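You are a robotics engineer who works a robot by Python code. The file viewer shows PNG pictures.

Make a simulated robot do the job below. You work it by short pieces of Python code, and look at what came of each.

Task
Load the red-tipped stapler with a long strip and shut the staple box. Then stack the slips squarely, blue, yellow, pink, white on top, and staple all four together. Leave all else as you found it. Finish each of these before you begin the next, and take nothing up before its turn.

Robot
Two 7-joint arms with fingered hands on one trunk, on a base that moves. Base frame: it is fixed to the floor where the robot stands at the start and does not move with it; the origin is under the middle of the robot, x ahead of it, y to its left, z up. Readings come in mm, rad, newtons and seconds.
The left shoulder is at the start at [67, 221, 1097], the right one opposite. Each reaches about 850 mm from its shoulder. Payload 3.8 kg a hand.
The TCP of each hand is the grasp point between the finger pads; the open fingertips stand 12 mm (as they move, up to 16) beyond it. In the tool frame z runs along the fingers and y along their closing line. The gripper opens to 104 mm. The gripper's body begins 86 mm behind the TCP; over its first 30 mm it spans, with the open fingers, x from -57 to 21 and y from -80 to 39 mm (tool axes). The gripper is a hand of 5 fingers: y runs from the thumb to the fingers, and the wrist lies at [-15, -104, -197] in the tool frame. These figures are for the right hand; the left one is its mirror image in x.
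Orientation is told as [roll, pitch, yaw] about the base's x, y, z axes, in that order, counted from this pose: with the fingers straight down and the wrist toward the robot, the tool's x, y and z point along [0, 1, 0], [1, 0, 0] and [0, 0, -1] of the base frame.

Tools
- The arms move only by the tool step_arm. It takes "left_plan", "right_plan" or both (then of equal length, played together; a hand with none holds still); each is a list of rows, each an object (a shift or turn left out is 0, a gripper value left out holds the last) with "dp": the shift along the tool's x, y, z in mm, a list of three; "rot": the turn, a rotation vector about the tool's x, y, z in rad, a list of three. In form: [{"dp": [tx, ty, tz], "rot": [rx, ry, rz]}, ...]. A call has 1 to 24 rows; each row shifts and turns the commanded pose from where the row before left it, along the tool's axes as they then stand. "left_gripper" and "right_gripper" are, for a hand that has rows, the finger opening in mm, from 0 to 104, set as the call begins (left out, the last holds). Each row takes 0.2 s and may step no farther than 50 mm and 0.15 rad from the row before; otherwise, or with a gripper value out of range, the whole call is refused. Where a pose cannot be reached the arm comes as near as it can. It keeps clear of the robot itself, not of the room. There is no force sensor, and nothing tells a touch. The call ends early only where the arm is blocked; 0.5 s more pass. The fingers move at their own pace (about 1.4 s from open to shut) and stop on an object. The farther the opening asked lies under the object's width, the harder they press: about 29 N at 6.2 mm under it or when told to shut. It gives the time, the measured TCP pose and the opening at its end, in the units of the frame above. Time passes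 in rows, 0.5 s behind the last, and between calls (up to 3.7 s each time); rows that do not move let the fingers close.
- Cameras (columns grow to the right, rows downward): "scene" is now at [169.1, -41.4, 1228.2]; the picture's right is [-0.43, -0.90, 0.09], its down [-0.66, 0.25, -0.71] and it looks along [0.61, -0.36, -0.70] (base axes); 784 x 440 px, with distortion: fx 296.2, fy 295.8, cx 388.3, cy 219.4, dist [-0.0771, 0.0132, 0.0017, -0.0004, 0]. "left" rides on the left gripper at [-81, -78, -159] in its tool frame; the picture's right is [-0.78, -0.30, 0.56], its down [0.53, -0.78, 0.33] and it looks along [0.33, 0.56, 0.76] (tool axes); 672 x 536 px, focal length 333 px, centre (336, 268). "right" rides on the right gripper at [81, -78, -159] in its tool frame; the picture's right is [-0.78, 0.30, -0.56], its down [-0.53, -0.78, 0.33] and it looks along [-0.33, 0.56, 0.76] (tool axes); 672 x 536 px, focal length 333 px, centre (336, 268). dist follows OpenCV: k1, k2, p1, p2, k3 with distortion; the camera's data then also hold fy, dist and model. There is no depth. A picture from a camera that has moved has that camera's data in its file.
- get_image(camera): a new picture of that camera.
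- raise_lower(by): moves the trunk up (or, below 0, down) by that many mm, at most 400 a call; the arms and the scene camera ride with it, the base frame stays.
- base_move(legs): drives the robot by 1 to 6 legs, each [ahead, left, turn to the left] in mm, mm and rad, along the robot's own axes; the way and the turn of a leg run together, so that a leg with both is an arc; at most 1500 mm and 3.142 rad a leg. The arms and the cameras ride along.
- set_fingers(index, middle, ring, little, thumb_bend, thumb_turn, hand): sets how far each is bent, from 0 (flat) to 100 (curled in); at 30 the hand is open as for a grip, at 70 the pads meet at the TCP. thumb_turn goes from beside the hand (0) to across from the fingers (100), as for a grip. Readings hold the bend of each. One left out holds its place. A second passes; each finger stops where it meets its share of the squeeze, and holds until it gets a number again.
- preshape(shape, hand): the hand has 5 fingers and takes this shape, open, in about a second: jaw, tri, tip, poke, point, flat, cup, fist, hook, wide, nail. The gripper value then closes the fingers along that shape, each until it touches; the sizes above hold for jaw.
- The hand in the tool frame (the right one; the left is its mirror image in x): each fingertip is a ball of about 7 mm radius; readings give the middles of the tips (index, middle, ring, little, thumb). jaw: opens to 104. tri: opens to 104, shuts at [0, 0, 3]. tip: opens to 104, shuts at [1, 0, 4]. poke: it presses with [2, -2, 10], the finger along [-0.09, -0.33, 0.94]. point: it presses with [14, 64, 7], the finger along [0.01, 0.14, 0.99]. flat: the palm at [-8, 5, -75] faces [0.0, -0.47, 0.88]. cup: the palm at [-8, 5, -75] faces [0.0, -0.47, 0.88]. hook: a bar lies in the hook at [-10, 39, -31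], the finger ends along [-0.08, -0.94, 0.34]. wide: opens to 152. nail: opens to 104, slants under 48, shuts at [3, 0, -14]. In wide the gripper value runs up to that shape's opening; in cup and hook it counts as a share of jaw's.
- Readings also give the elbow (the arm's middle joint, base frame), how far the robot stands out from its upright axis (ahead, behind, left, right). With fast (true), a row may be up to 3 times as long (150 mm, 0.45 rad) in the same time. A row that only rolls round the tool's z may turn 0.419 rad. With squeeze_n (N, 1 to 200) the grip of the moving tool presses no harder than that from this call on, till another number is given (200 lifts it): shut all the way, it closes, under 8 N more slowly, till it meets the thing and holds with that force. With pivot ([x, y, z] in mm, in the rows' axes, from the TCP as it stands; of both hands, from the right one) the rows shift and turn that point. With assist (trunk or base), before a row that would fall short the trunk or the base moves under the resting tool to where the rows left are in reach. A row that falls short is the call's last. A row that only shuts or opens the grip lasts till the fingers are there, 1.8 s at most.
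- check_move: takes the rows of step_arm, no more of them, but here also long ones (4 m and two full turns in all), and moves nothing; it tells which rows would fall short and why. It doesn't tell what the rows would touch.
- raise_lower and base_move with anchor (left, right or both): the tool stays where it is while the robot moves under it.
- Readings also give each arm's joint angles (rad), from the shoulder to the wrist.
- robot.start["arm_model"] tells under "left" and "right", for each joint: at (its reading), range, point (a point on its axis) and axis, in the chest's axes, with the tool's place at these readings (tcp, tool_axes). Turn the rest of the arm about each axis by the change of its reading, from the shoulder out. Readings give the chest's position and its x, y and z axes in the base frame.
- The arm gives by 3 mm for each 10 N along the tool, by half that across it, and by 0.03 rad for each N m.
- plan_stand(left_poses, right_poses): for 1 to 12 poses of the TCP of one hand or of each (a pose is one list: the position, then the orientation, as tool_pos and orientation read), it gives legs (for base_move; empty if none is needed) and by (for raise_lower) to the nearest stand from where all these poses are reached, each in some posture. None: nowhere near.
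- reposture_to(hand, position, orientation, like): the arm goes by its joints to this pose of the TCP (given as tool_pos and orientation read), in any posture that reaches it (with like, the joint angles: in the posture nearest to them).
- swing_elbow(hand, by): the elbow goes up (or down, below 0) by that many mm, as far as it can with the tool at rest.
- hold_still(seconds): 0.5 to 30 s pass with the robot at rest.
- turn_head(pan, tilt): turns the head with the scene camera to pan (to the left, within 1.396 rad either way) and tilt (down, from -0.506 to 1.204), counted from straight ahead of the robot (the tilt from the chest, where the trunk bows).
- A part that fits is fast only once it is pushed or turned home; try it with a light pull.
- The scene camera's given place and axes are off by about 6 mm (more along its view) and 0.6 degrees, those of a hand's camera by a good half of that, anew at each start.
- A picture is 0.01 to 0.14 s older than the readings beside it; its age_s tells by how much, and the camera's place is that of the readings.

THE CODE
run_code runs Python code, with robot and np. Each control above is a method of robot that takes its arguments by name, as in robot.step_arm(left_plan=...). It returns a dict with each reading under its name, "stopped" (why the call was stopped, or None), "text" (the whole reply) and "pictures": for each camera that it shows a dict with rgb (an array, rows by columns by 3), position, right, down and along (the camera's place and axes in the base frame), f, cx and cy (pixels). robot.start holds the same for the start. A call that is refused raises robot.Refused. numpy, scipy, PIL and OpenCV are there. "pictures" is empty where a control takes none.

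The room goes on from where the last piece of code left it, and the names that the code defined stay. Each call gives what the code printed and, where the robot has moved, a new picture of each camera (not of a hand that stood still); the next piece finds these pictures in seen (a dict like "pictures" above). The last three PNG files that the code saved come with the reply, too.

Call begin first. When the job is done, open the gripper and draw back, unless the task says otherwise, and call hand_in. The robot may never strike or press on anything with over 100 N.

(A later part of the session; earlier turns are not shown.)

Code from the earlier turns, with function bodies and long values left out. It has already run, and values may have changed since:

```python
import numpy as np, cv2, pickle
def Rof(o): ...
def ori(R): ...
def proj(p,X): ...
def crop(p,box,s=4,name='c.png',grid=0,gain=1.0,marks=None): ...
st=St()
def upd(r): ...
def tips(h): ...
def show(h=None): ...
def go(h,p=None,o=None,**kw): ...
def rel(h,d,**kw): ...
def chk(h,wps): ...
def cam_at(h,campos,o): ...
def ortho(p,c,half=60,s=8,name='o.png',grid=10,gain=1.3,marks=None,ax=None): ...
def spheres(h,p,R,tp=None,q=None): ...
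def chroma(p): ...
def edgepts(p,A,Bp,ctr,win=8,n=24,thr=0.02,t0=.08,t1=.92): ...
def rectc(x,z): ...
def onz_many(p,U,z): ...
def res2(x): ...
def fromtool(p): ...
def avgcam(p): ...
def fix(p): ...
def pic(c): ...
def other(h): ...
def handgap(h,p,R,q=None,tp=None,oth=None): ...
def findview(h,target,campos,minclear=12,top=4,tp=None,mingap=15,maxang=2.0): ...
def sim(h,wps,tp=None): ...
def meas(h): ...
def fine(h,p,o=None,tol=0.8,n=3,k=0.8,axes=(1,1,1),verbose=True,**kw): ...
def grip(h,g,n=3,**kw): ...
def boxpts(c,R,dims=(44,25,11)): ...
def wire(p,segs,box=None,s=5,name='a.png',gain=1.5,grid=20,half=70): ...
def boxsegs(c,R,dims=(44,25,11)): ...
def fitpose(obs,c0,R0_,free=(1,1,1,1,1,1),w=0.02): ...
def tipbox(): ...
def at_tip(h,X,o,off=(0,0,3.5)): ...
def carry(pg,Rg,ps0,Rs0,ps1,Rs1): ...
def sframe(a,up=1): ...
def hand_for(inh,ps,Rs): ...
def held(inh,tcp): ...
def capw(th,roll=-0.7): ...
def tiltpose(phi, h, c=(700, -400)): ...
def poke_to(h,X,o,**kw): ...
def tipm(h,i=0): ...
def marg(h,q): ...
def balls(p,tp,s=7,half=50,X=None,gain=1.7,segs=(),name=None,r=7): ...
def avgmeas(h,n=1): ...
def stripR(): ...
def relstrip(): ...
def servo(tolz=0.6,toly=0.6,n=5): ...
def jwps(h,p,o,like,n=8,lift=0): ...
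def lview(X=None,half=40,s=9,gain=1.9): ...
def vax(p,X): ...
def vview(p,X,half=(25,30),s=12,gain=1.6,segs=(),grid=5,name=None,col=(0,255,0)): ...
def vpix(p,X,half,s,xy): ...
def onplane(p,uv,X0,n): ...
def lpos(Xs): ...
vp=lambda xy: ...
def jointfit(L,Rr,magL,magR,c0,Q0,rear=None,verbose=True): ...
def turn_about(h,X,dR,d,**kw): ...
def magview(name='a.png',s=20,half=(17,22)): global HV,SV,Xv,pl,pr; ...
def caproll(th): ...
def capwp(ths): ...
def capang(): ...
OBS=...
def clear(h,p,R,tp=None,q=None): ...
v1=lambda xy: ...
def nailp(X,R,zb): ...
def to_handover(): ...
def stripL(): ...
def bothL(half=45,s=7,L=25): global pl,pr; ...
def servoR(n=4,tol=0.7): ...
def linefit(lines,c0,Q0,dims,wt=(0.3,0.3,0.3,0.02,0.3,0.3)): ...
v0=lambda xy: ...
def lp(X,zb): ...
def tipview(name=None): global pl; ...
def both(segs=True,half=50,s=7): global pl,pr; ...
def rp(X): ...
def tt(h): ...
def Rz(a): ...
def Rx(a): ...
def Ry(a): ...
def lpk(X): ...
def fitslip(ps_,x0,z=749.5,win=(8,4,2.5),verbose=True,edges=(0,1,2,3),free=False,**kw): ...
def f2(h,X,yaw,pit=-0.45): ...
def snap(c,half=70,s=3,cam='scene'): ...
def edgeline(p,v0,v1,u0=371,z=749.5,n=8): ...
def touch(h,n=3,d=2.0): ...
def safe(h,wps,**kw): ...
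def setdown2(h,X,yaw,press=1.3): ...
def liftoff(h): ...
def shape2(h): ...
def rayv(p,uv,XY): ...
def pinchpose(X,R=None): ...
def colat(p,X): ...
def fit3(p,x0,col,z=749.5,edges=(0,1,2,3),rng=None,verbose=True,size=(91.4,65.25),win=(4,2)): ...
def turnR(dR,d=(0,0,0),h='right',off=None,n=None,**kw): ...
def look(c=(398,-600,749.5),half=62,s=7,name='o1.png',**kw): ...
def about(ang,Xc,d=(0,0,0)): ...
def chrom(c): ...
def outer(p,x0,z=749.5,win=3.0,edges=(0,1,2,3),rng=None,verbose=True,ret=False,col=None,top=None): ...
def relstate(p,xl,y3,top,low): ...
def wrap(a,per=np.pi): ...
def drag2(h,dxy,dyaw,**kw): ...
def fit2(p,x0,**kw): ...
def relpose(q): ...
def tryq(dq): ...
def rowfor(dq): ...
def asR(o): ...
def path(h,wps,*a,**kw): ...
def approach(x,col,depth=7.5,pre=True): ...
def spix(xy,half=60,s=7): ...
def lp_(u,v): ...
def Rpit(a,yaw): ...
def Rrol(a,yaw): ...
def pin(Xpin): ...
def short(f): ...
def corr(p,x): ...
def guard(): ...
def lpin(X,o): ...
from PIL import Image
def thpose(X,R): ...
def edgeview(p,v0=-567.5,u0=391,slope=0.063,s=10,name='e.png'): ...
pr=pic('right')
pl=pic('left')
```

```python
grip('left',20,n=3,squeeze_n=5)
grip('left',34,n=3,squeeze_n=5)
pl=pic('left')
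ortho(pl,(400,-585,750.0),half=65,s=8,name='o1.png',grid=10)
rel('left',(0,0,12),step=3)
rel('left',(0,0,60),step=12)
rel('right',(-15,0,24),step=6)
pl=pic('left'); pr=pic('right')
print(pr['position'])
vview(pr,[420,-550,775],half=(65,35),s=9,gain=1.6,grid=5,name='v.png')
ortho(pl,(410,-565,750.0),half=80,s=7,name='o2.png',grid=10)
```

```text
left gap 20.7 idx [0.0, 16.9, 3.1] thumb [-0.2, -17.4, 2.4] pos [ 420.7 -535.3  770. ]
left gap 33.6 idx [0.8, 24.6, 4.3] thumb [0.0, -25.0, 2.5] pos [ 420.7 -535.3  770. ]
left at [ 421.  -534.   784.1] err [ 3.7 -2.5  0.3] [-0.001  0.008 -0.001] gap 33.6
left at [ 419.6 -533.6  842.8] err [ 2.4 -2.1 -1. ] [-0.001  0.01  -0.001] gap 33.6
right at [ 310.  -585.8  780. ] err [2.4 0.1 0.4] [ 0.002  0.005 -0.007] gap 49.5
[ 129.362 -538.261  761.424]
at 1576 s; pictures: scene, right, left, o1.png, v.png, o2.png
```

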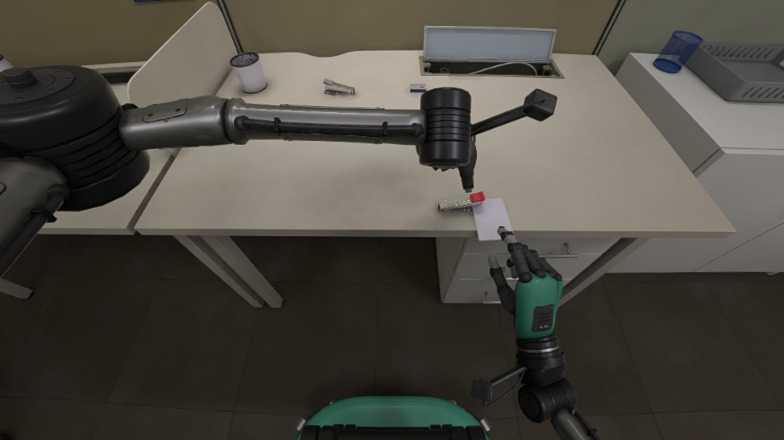

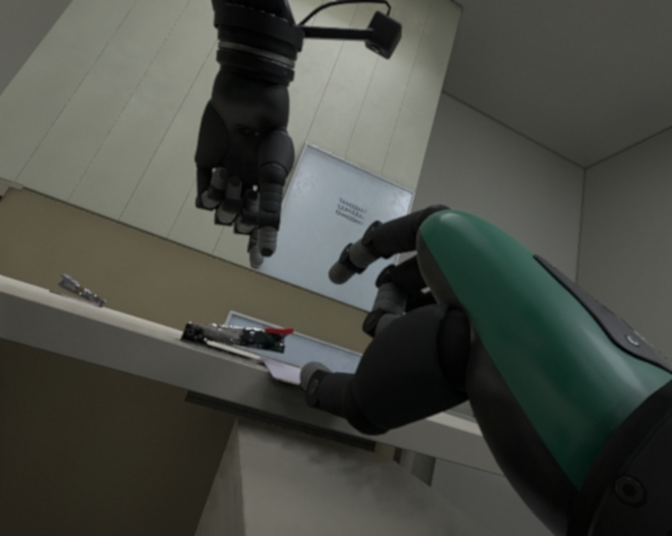

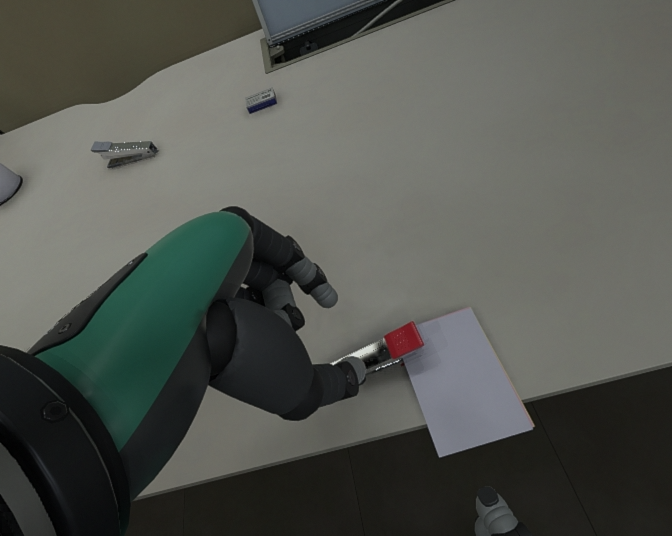

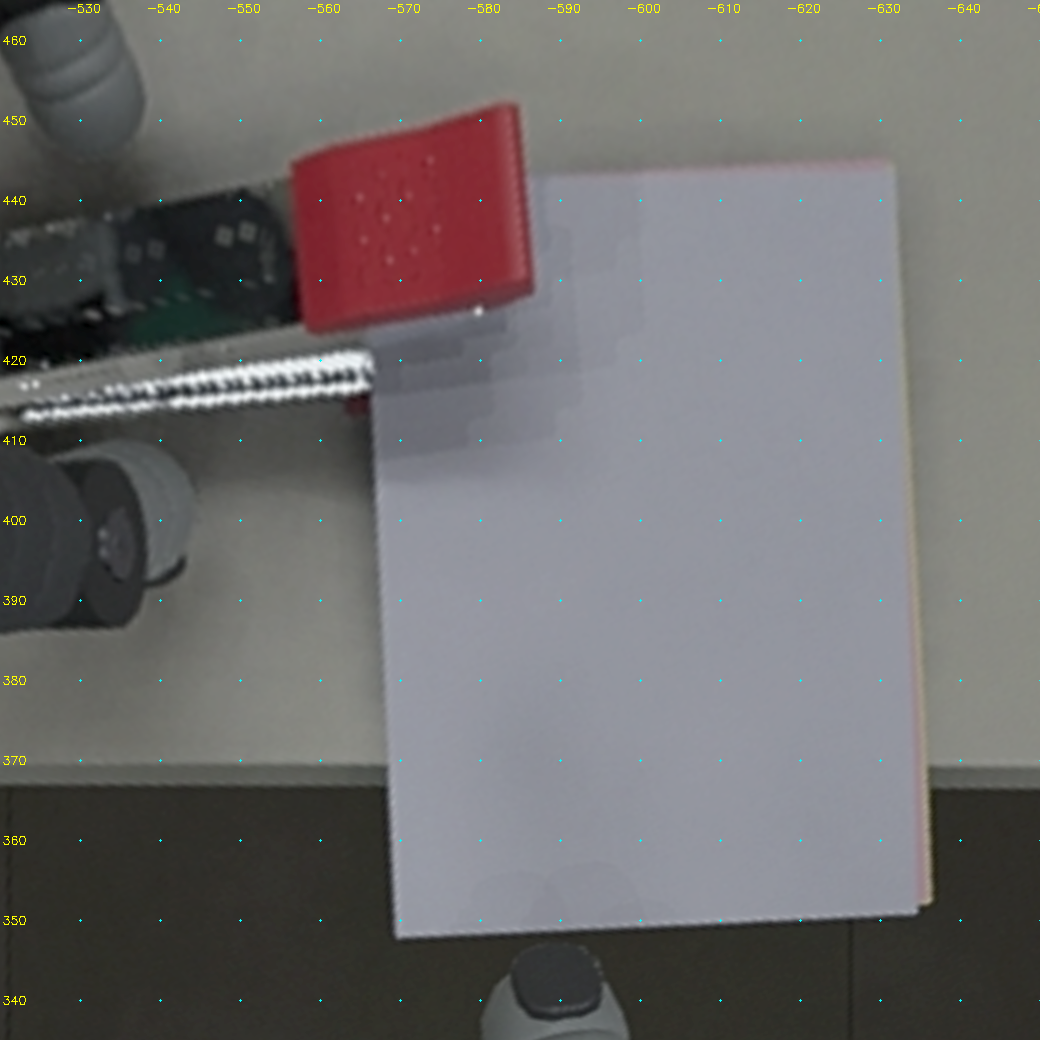

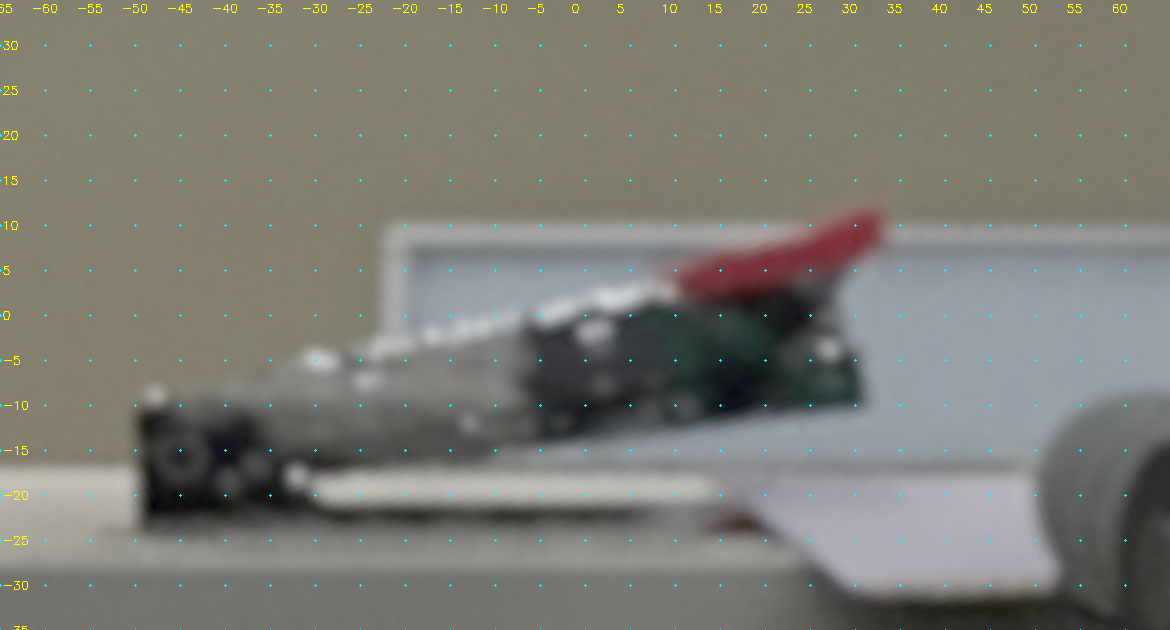

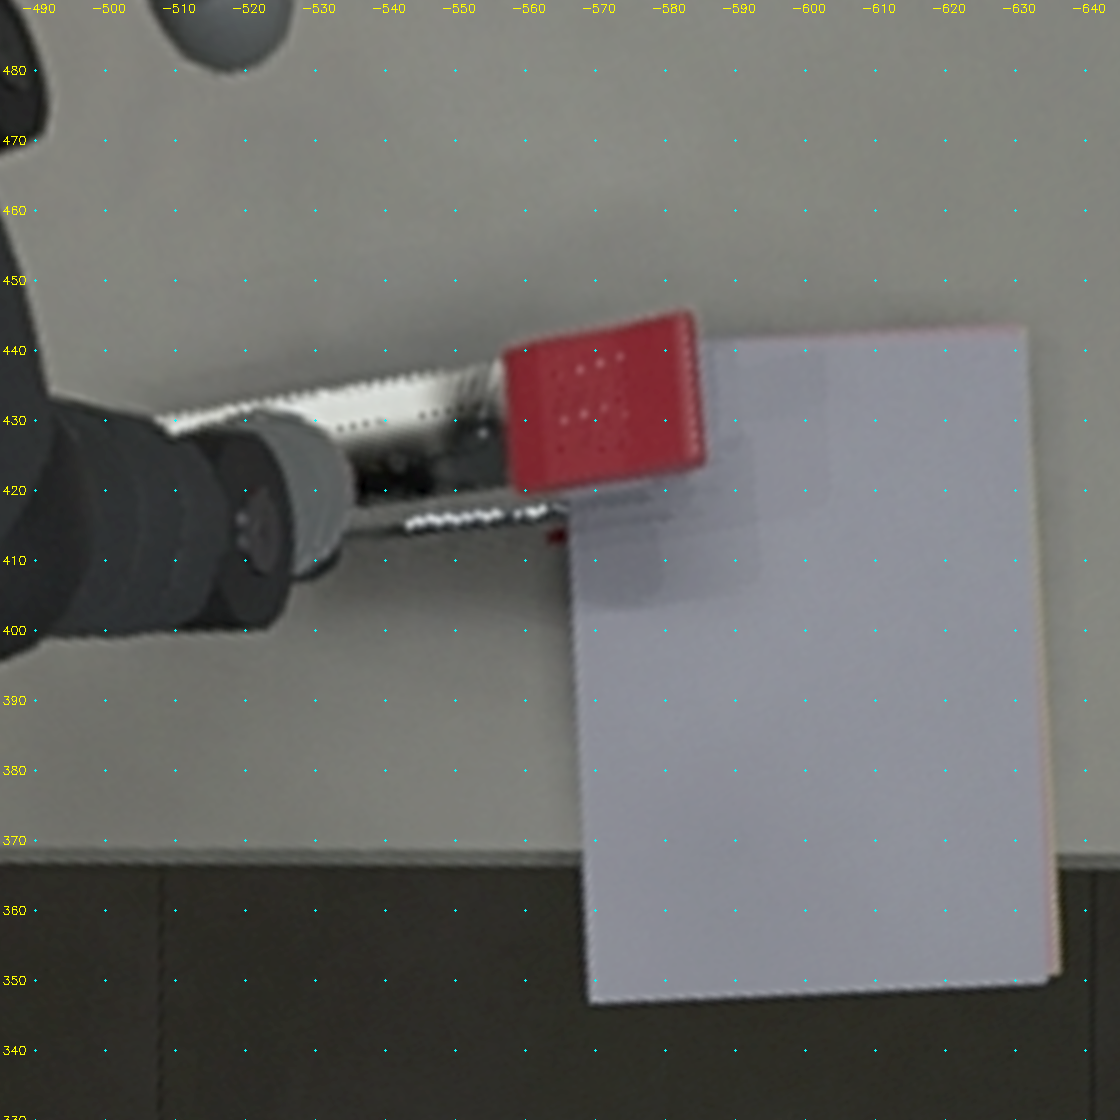

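```python
OBS['red']=((405,-588,750),(435,-498,789))
pl0=pl; pr0=pr
rel('left',(0,0,0.1),squeeze_n=200,quiet=True)
go('left',[421,-560,835],[0,0,0.09])
upd(robot.preshape(shape='fist',hand='left'))
upd(robot.hold_still(seconds=1.0))
print(st.r['left_bend'], tt('left'))
pl=pic('left'); pr=pic('right')
vview(pr,[420,-550,850],half=(75,75),s=7,gain=2.2,grid=10,name='v.png')
crop(pl,(150,180,450,450),s=4,name='c.png',gain=2.0)
show('left')
```

```text
left at [ 420.6 -533.6  843.1] err [ 3.3 -2.1 -0.8] [-0.001  0.01  -0.001] gap 33.6
left at [ 424.7 -563.4  833.8] err [ 3.7 -3.4 -1.2] [ 0.006  0.011 -0.006] gap 33.6
[100.0, 100.0, 100.0, 100.0, 85.0, 84.0] [[ -4.8  -5.9 -57.4]
 [  8.5  -7.6 -56.9]
 [ 24.9  -9.6 -62.6]
 [ 36.9  -8.3 -66.9]
 [-20.3  18.4 -19.1]]
left [ 425.  -563.2  833.9] [0.004 0.008 0.083] gap 0.0 fist q [ 1.75 -0.06 -1.72  1.41  0.92 -1.44  1.64] elb [ 259. -238. 1079.]
at 1580 s; pictures: scene, left, v.png, c.png
```

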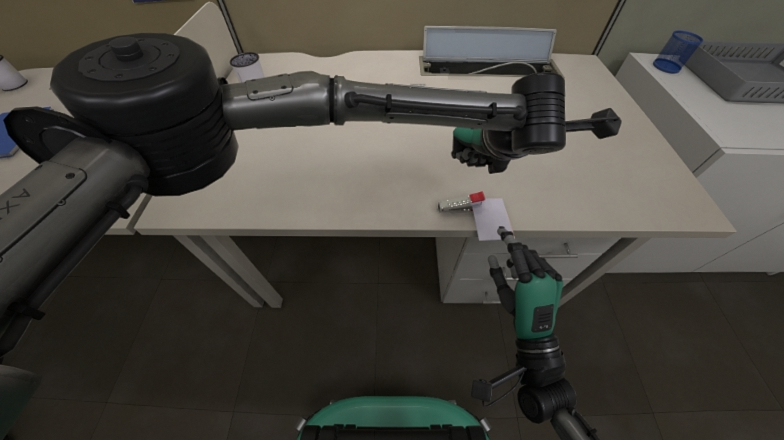

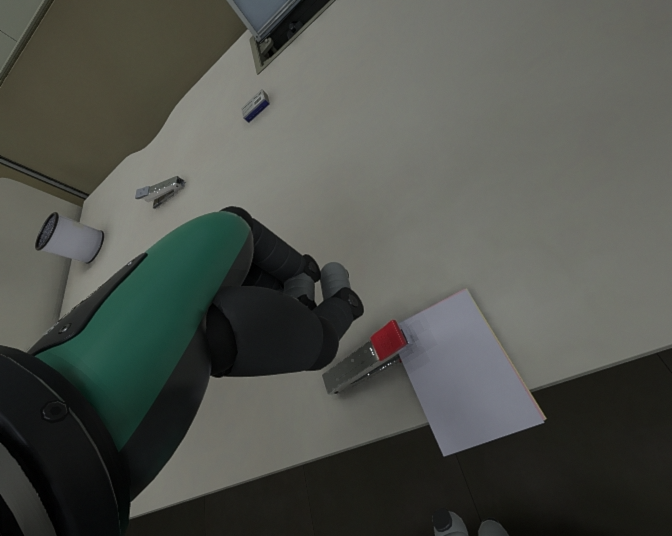

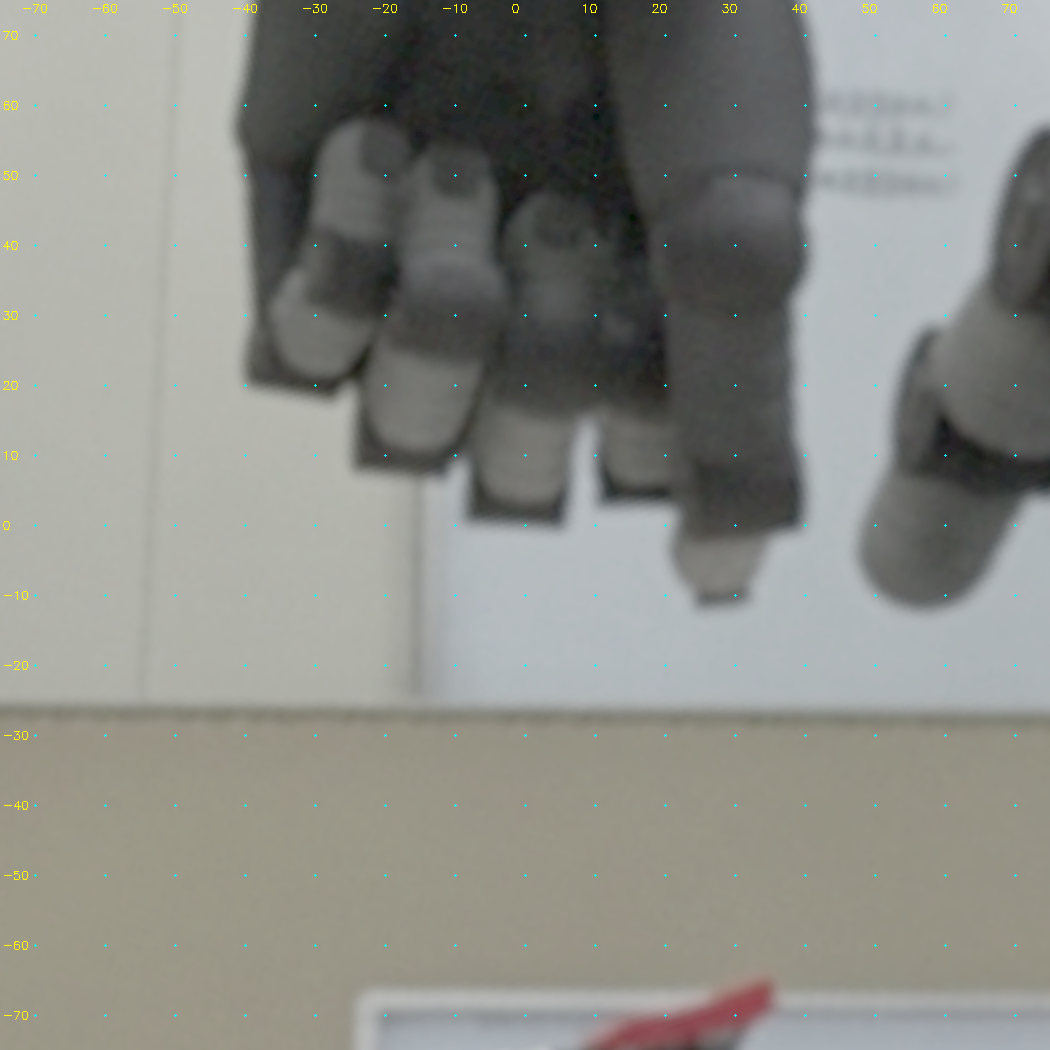

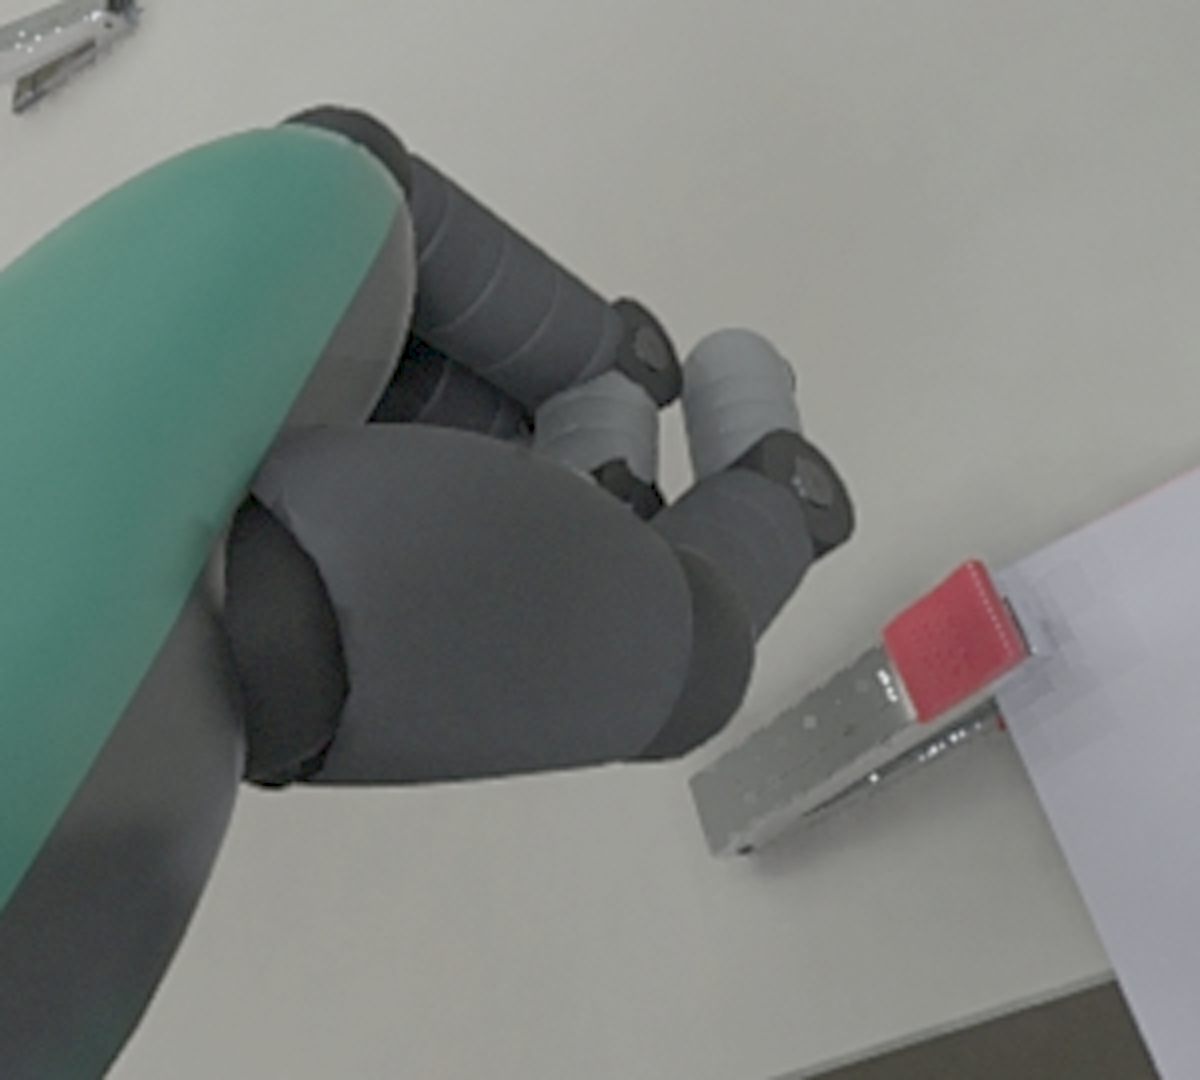

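```python
pl1=pl
upd(robot.set_fingers(thumb_bend=30,thumb_turn=0,hand='left'))
upd(robot.hold_still(seconds=1.0))
print(st.r['left_bend'], tt('left'))
pl=pic('left'); pr=pic('right')
ortho(pl0,(423,-565,781.5),half=30,s=14,name='a.png',grid=5)
ortho(pl,(423,-565,781.5),half=30,s=14,name='b.png',grid=5)
im=np.hstack([np.array(Image.open('a.png')),np.array(Image.open('b.png'))]); Image.fromarray(im).resize((1400,700)).save('ab.png')
vview(pr,[420,-550,850],half=(75,75),s=6,gain=2.2,grid=10,name='v.png')
crop(pl,(230,200,430,400),s=5,name='c.png',gain=2.0,grid=10)
print(pl0['position'],pl['position'])
```

```text
[100.0, 100.0, 100.0, 100.0, 29.0, 20.0] [[ -6.4  -6.5 -56.4]
 [  8.5  -7.6 -56.9]
 [ 24.9  -9.6 -62.6]
 [ 36.9  -8.3 -66.9]
 [-99.3 -42.6 -53. ]]
[ 345.733 -564.414 1021.602] [ 353.911 -651.828  994.51 ]
at 1582 s; pictures: scene, left, ab.png, v.png, c.png
```

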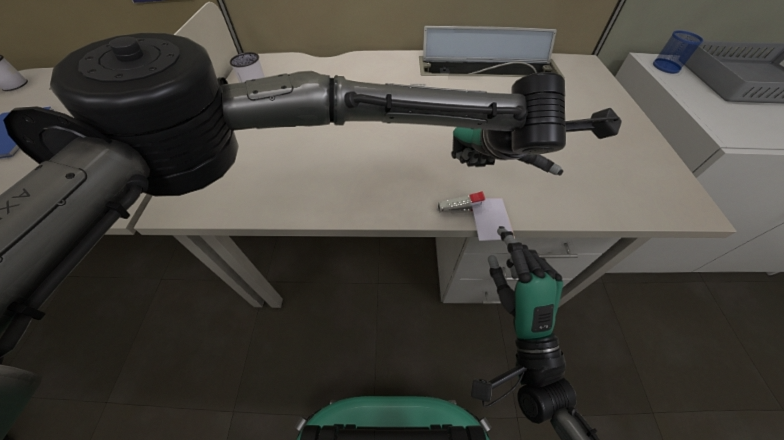

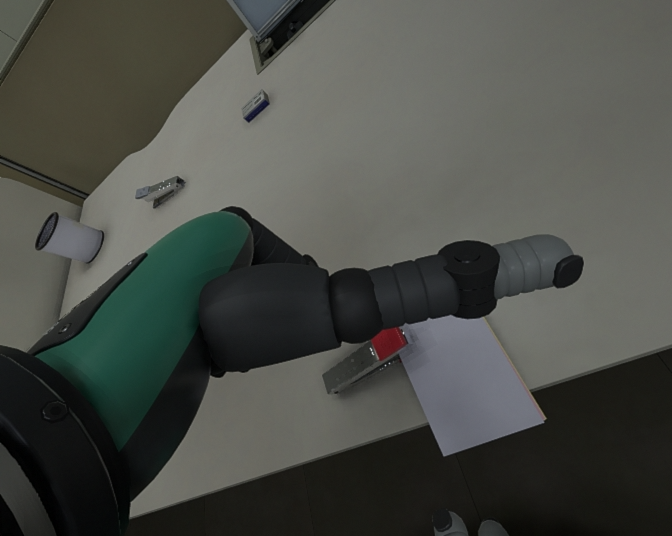

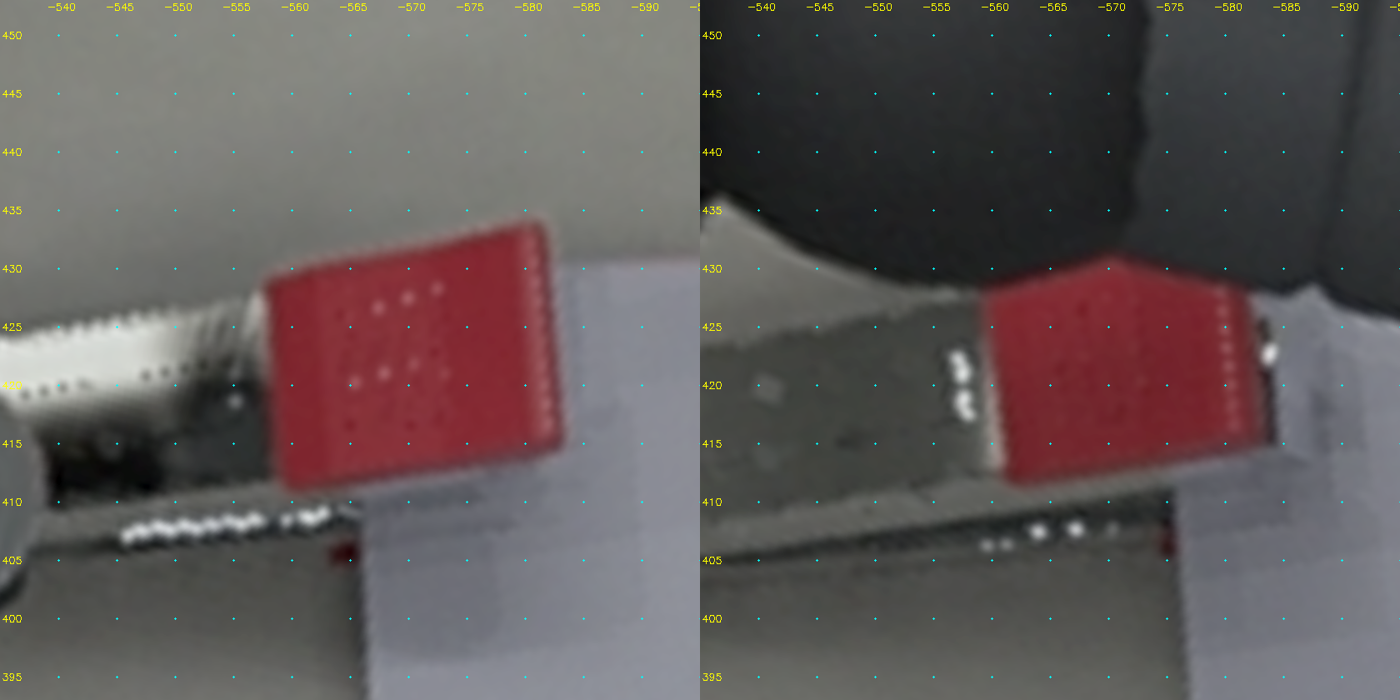

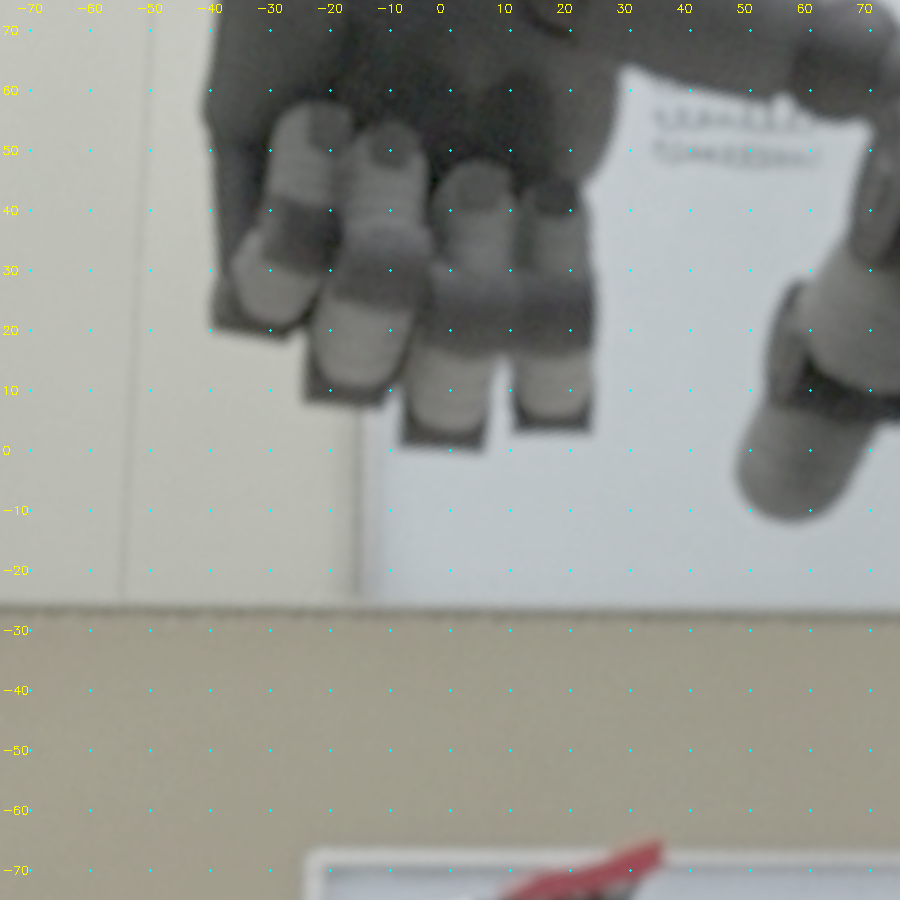

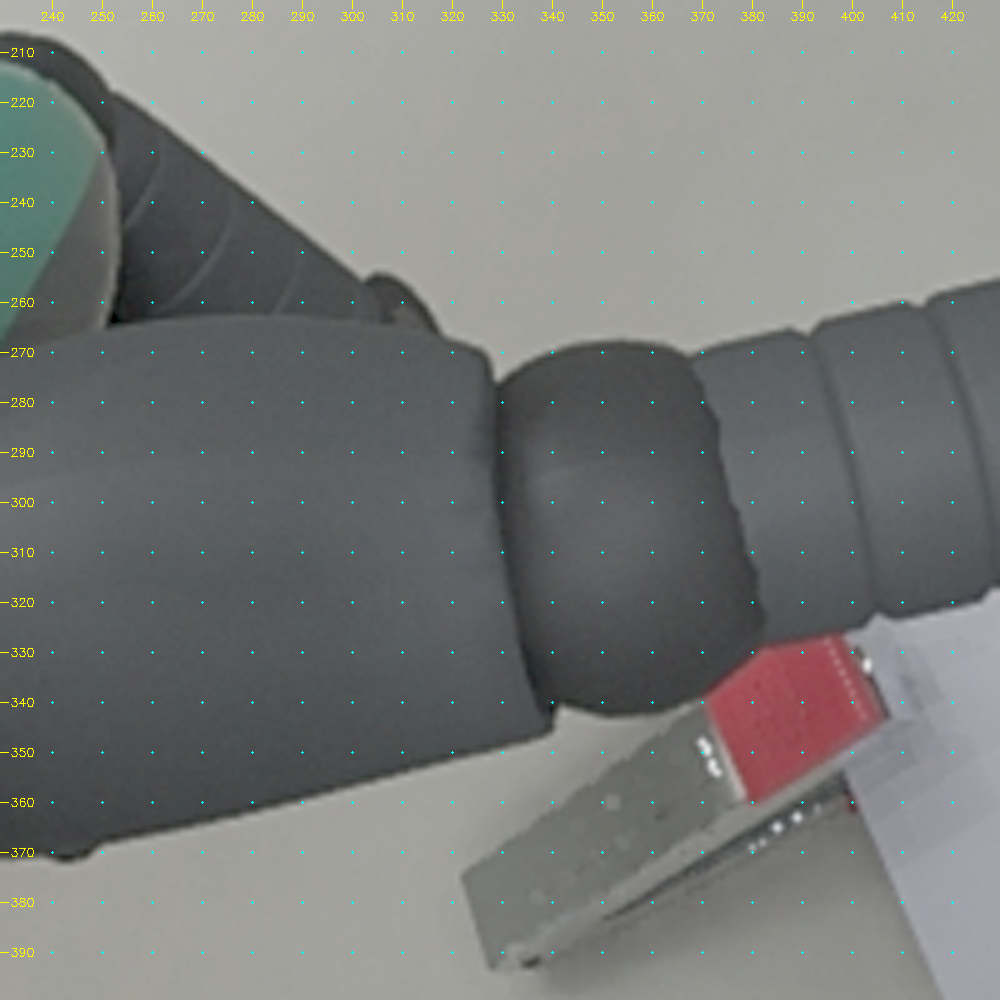

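```python
ims=[]
for tb,tn in ((0,55),(0,100),(100,100)):
    upd(robot.set_fingers(thumb_bend=tb,thumb_turn=tn,hand='left'))
    upd(robot.hold_still(seconds=1.0))
    print(st.r['left_bend'], tt('left')[[0,4]].tolist())
    ims.append(pic('left')['rgb'][150:500,150:600])
Image.fromarray(np.clip(np.hstack(ims)*1.6,0,255).astype(np.uint8)).save('c.png')
```

```text
[100.0, 100.0, 100.0, 100.0, 0.0, 54.0] [[-6.4, -6.5, -56.4], [-66.1, -74.4, -26.8]]
[100.0, 100.0, 100.0, 100.0, 0.0, 97.0] [[-6.4, -6.5, -56.4], [-2.0, -78.2, -6.9]]
[100.0, 100.0, 100.0, 100.0, 87.0, 96.0] [[-7.0, -2.1, -59.3], [-6.2, 20.0, -15.6]]
at 1589 s; pictures: scene, left, c.png
```

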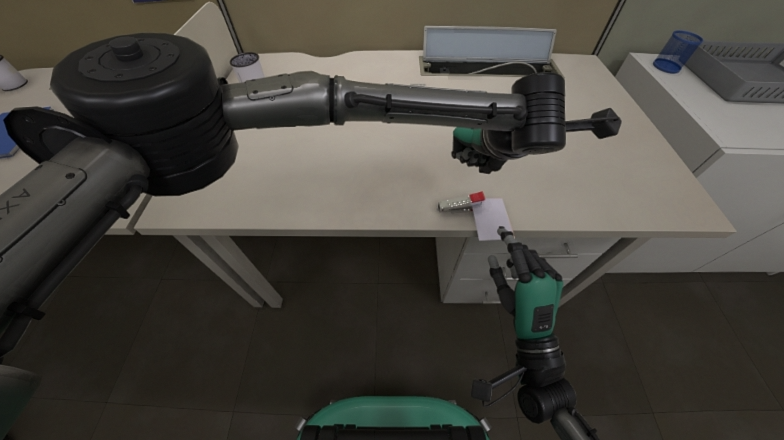

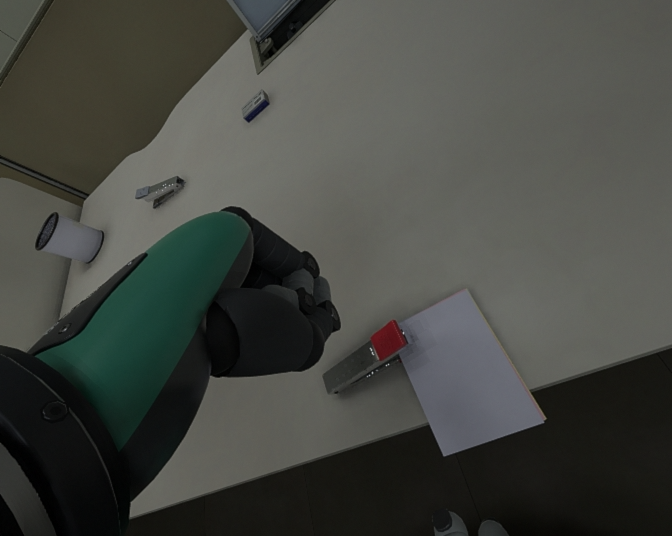

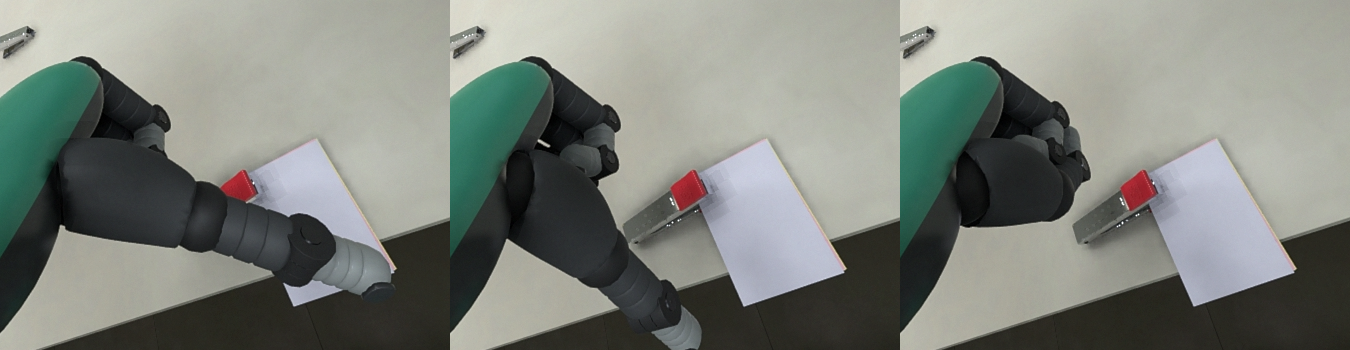

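```python
upd(robot.set_fingers(thumb_bend=0,thumb_turn=46,hand='left'))
upd(robot.set_fingers(index=100,middle=100,ring=100,little=100,hand='left'))
upd(robot.hold_still(seconds=1.0))
print(st.r['left_bend'], tt('left').tolist())
KC=np.array([-7.5,23.3,-34.5])
oK=[-0.15,0,0.10]; RK=Rof(oK)
def kpose(X,R=None):
    R=RK if R is None else R
    return (np.array(X,float)-R@KC, ori(R))
p,o=kpose([421.8,-572,775]); print('thumb at lowest',p+RK@tt('left')[4], 'tcp',p)
# right hand: back and lower its index
rel('right',(-75,0,0),step=15)
print(tips('right').round(0))
w=[kpose([421.8,-572,830]),kpose([421.8,-572,800]),kpose([421.8,-575,755])]
print(chk('left',w)[:300]); print(sim('left',w[:2]))
```

```text
[100.0, 100.0, 100.0, 100.0, 0.0, 48.0] [[-5.9, -5.5, -57.8], [9.1, -6.8, -57.3], [24.9, -9.6, -62.6], [36.9, -8.3, -66.9], [-75.5, -71.5, -34.7]]
thumb at lowest [ 334.183 -648.335  785.36 ] tcp [ 398.391 -572.077  739.767]
right at [ 233.8 -585.3  779.1] err [ 1.1  0.6 -0.5] [ 0.002  0.004 -0.01 ] gap 49.5
[[ 247. -583.  819.]
 [ 190. -604.  786.]
 [ 184. -622.  781.]
 [ 180. -633.  779.]
 [ 230. -582.  756.]]
every row is in reach
left fingertips at the last pose, as now bent (base frame): [[543.0, -438.0, 777.0], [536.0, -425.0, 774.0], [527.0, -411.0, 777.0], [523.0, -399.0, 780.0], [508.0, -531.0, 766.0]]
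(0.0, 43.2, 77.7, array([ 1.62, -0.01, -1.81,  1.51,  0.74, -1.31,  1.88]))
at 1593 s; pictures: scene, right, left
```

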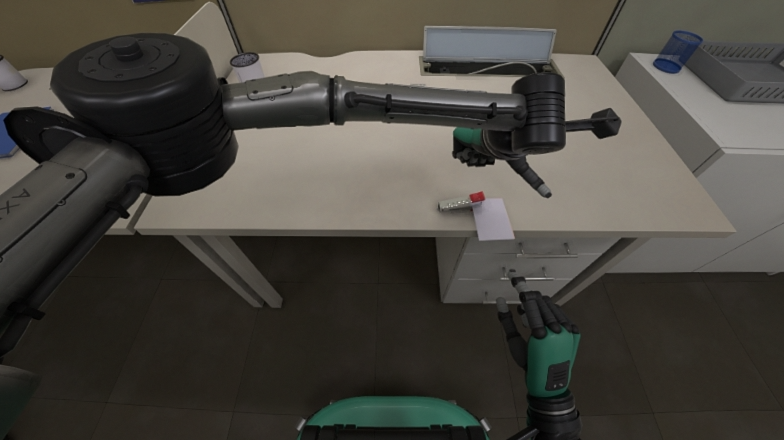

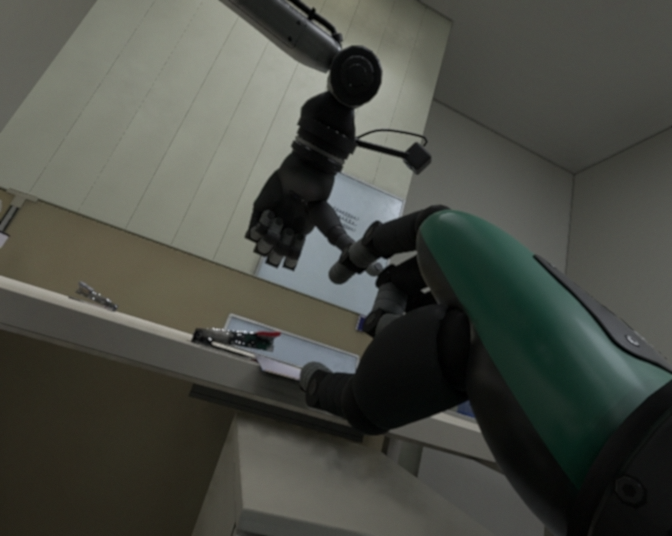

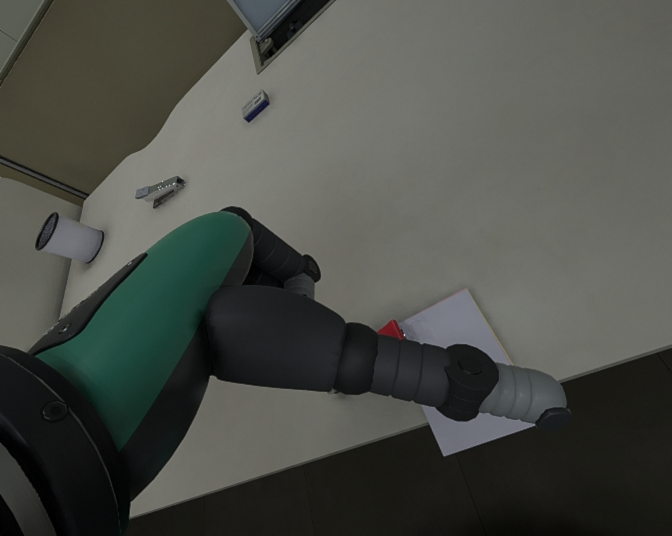

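```python
upd(robot.set_fingers(index=5,thumb_bend=0,thumb_turn=70,hand='left'))
upd(robot.hold_still(seconds=1.5))
pl=pic('left')
crop(pl,(230,200,380,350),s=7,name='c.png',gain=2.5,grid=10)
print(st.r['left_bend'], tt('left').tolist())
upd(robot.set_fingers(index=100,hand='left'))
upd(robot.hold_still(seconds=1.5))
pl2=pic('left')
crop(pl2,(230,200,380,350),s=7,name='d.png',gain=2.5,grid=10)
print(st.r['left_bend'], tt('left').tolist())
```

```text
[38.0, 100.0, 100.0, 100.0, 4.0, 66.0] [[-7.5, 54.6, -10.6], [9.1, -6.8, -57.3], [24.9, -9.6, -62.6], [36.9, -8.3, -66.9], [-46.3, -76.8, -14.5]]
[94.0, 100.0, 100.0, 100.0, 4.0, 66.0] [[-3.9, -13.6, -47.7], [9.1, -6.8, -57.3], [24.9, -9.6, -62.6], [36.9, -8.3, -66.9], [-46.3, -76.8, -14.5]]
at 1599 s; pictures: scene, left, c.png, d.png
```

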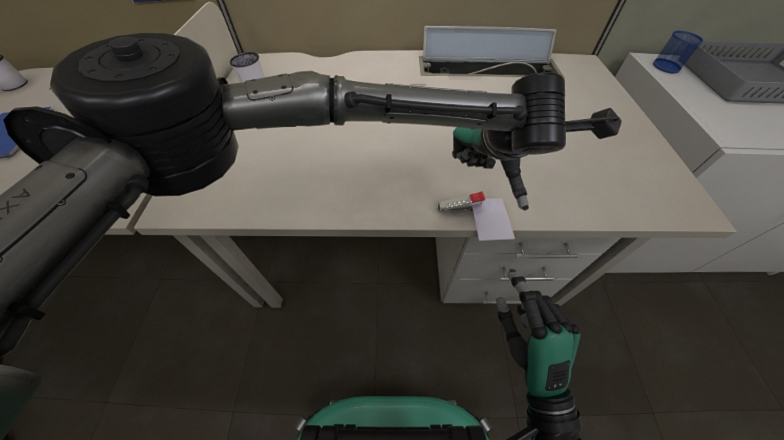

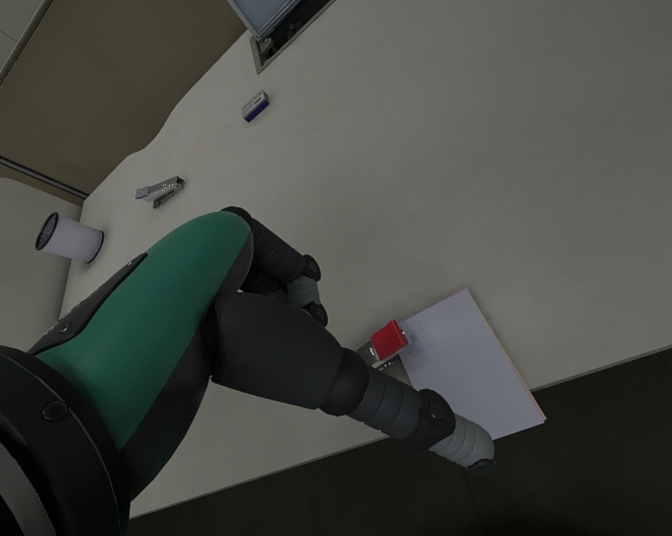

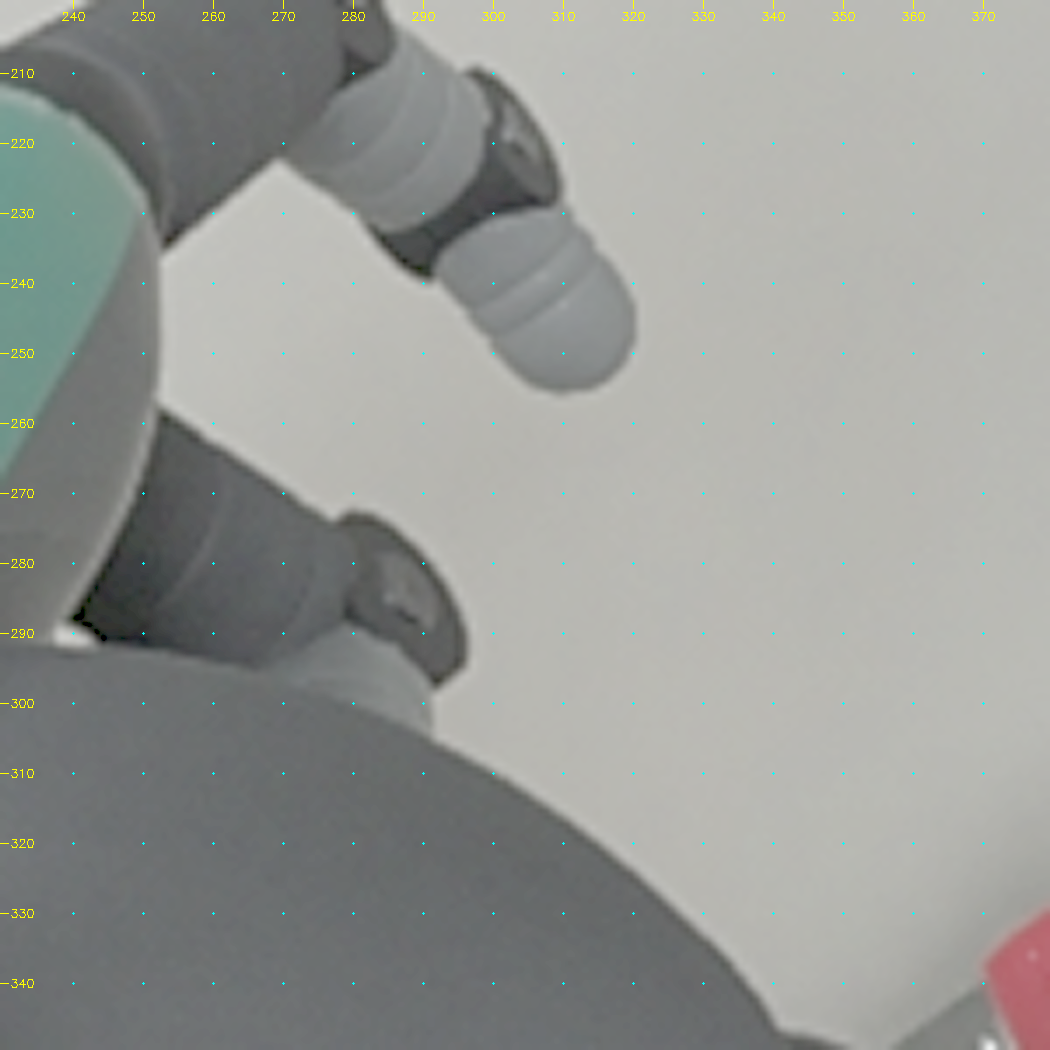

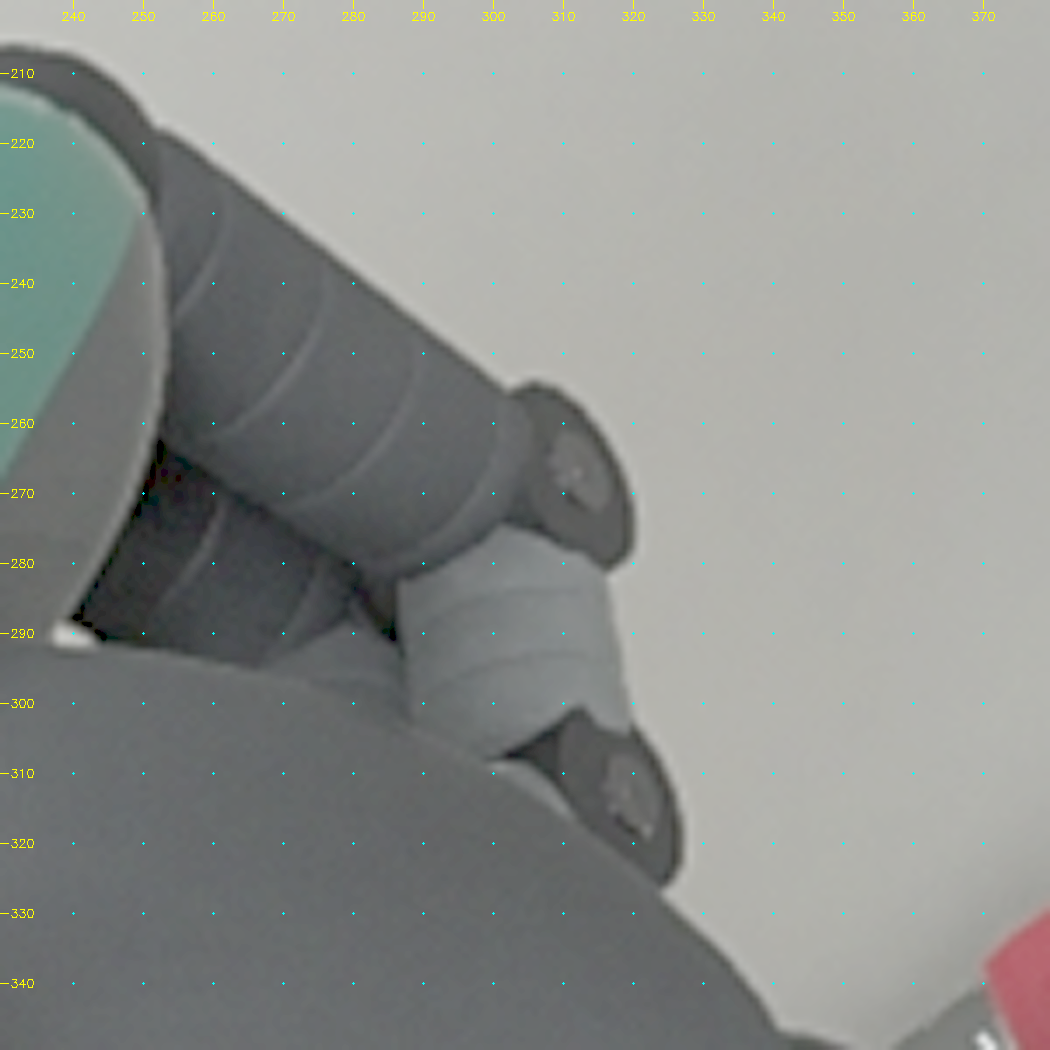

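```python
Pm,Rm=meas('left')
def ray_t(p,uv):
    d=p['along']+p['right']*(uv[0]-p['cx'])/p['f']+p['down']*(uv[1]-p['cy'])/p['f']
    return Rm.T@(p['position']-Pm), Rm.T@d
for nm,uv,xs_ in (('idx',(311.5,267.5),(-16,-15,-14,-13)),('mid',(287.5,285.3),(3,4,5,6))):
    c,d=ray_t(pl2,uv)
    for x in xs_:
        t=(x-c[0])/d[0]; print(nm,(c+t*d).round(1))
# right camera silhouettes (earlier picture pr, vview about (420,-550,850))
for nm,(dv,dz) in (('idx L',(10.7,3.3)),('idx R',(24,3.0)),('mid L',(-8.3,0.6)),('mid R',(6,0.0))):
    cam=pr['position']; X0=np.array([420,-550,850.])
    a=X0-cam; a[2]=0; a/=np.linalg.norm(a); rt=np.array([a[1],-a[0],0])
    X=X0+rt*dv+np.array([0,0,dz])
    c=Rm.T@(cam-Pm); d=Rm.T@(X-cam)
    t=(23-c[1])/d[1]; print(nm,(c+t*d).round(1))
# project the index ball for a calibration check
print(proj(pl,Pm+Rm@np.array([-7.5,54.6,-10.6])))
```

```text
idx [-16.   19.7 -34. ]
idx [-15.   21.2 -32.1]
idx [-14.   22.7 -30.2]
idx [-13.   24.2 -28.3]
mid [  3.   21.4 -31.2]
mid [  4.   22.6 -29.7]
mid [  5.   23.8 -28.1]
mid [  6.   24.9 -26.6]
idx L [ -1.8  23.  -28.4]
idx R [-16.7  23.  -28.7]
mid L [ 19.1  23.  -24.6]
mid R [  3.4  23.  -24.6]
[[309.19  244.152]]
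at 1599 s; pictures: none, as the robot has not moved
```

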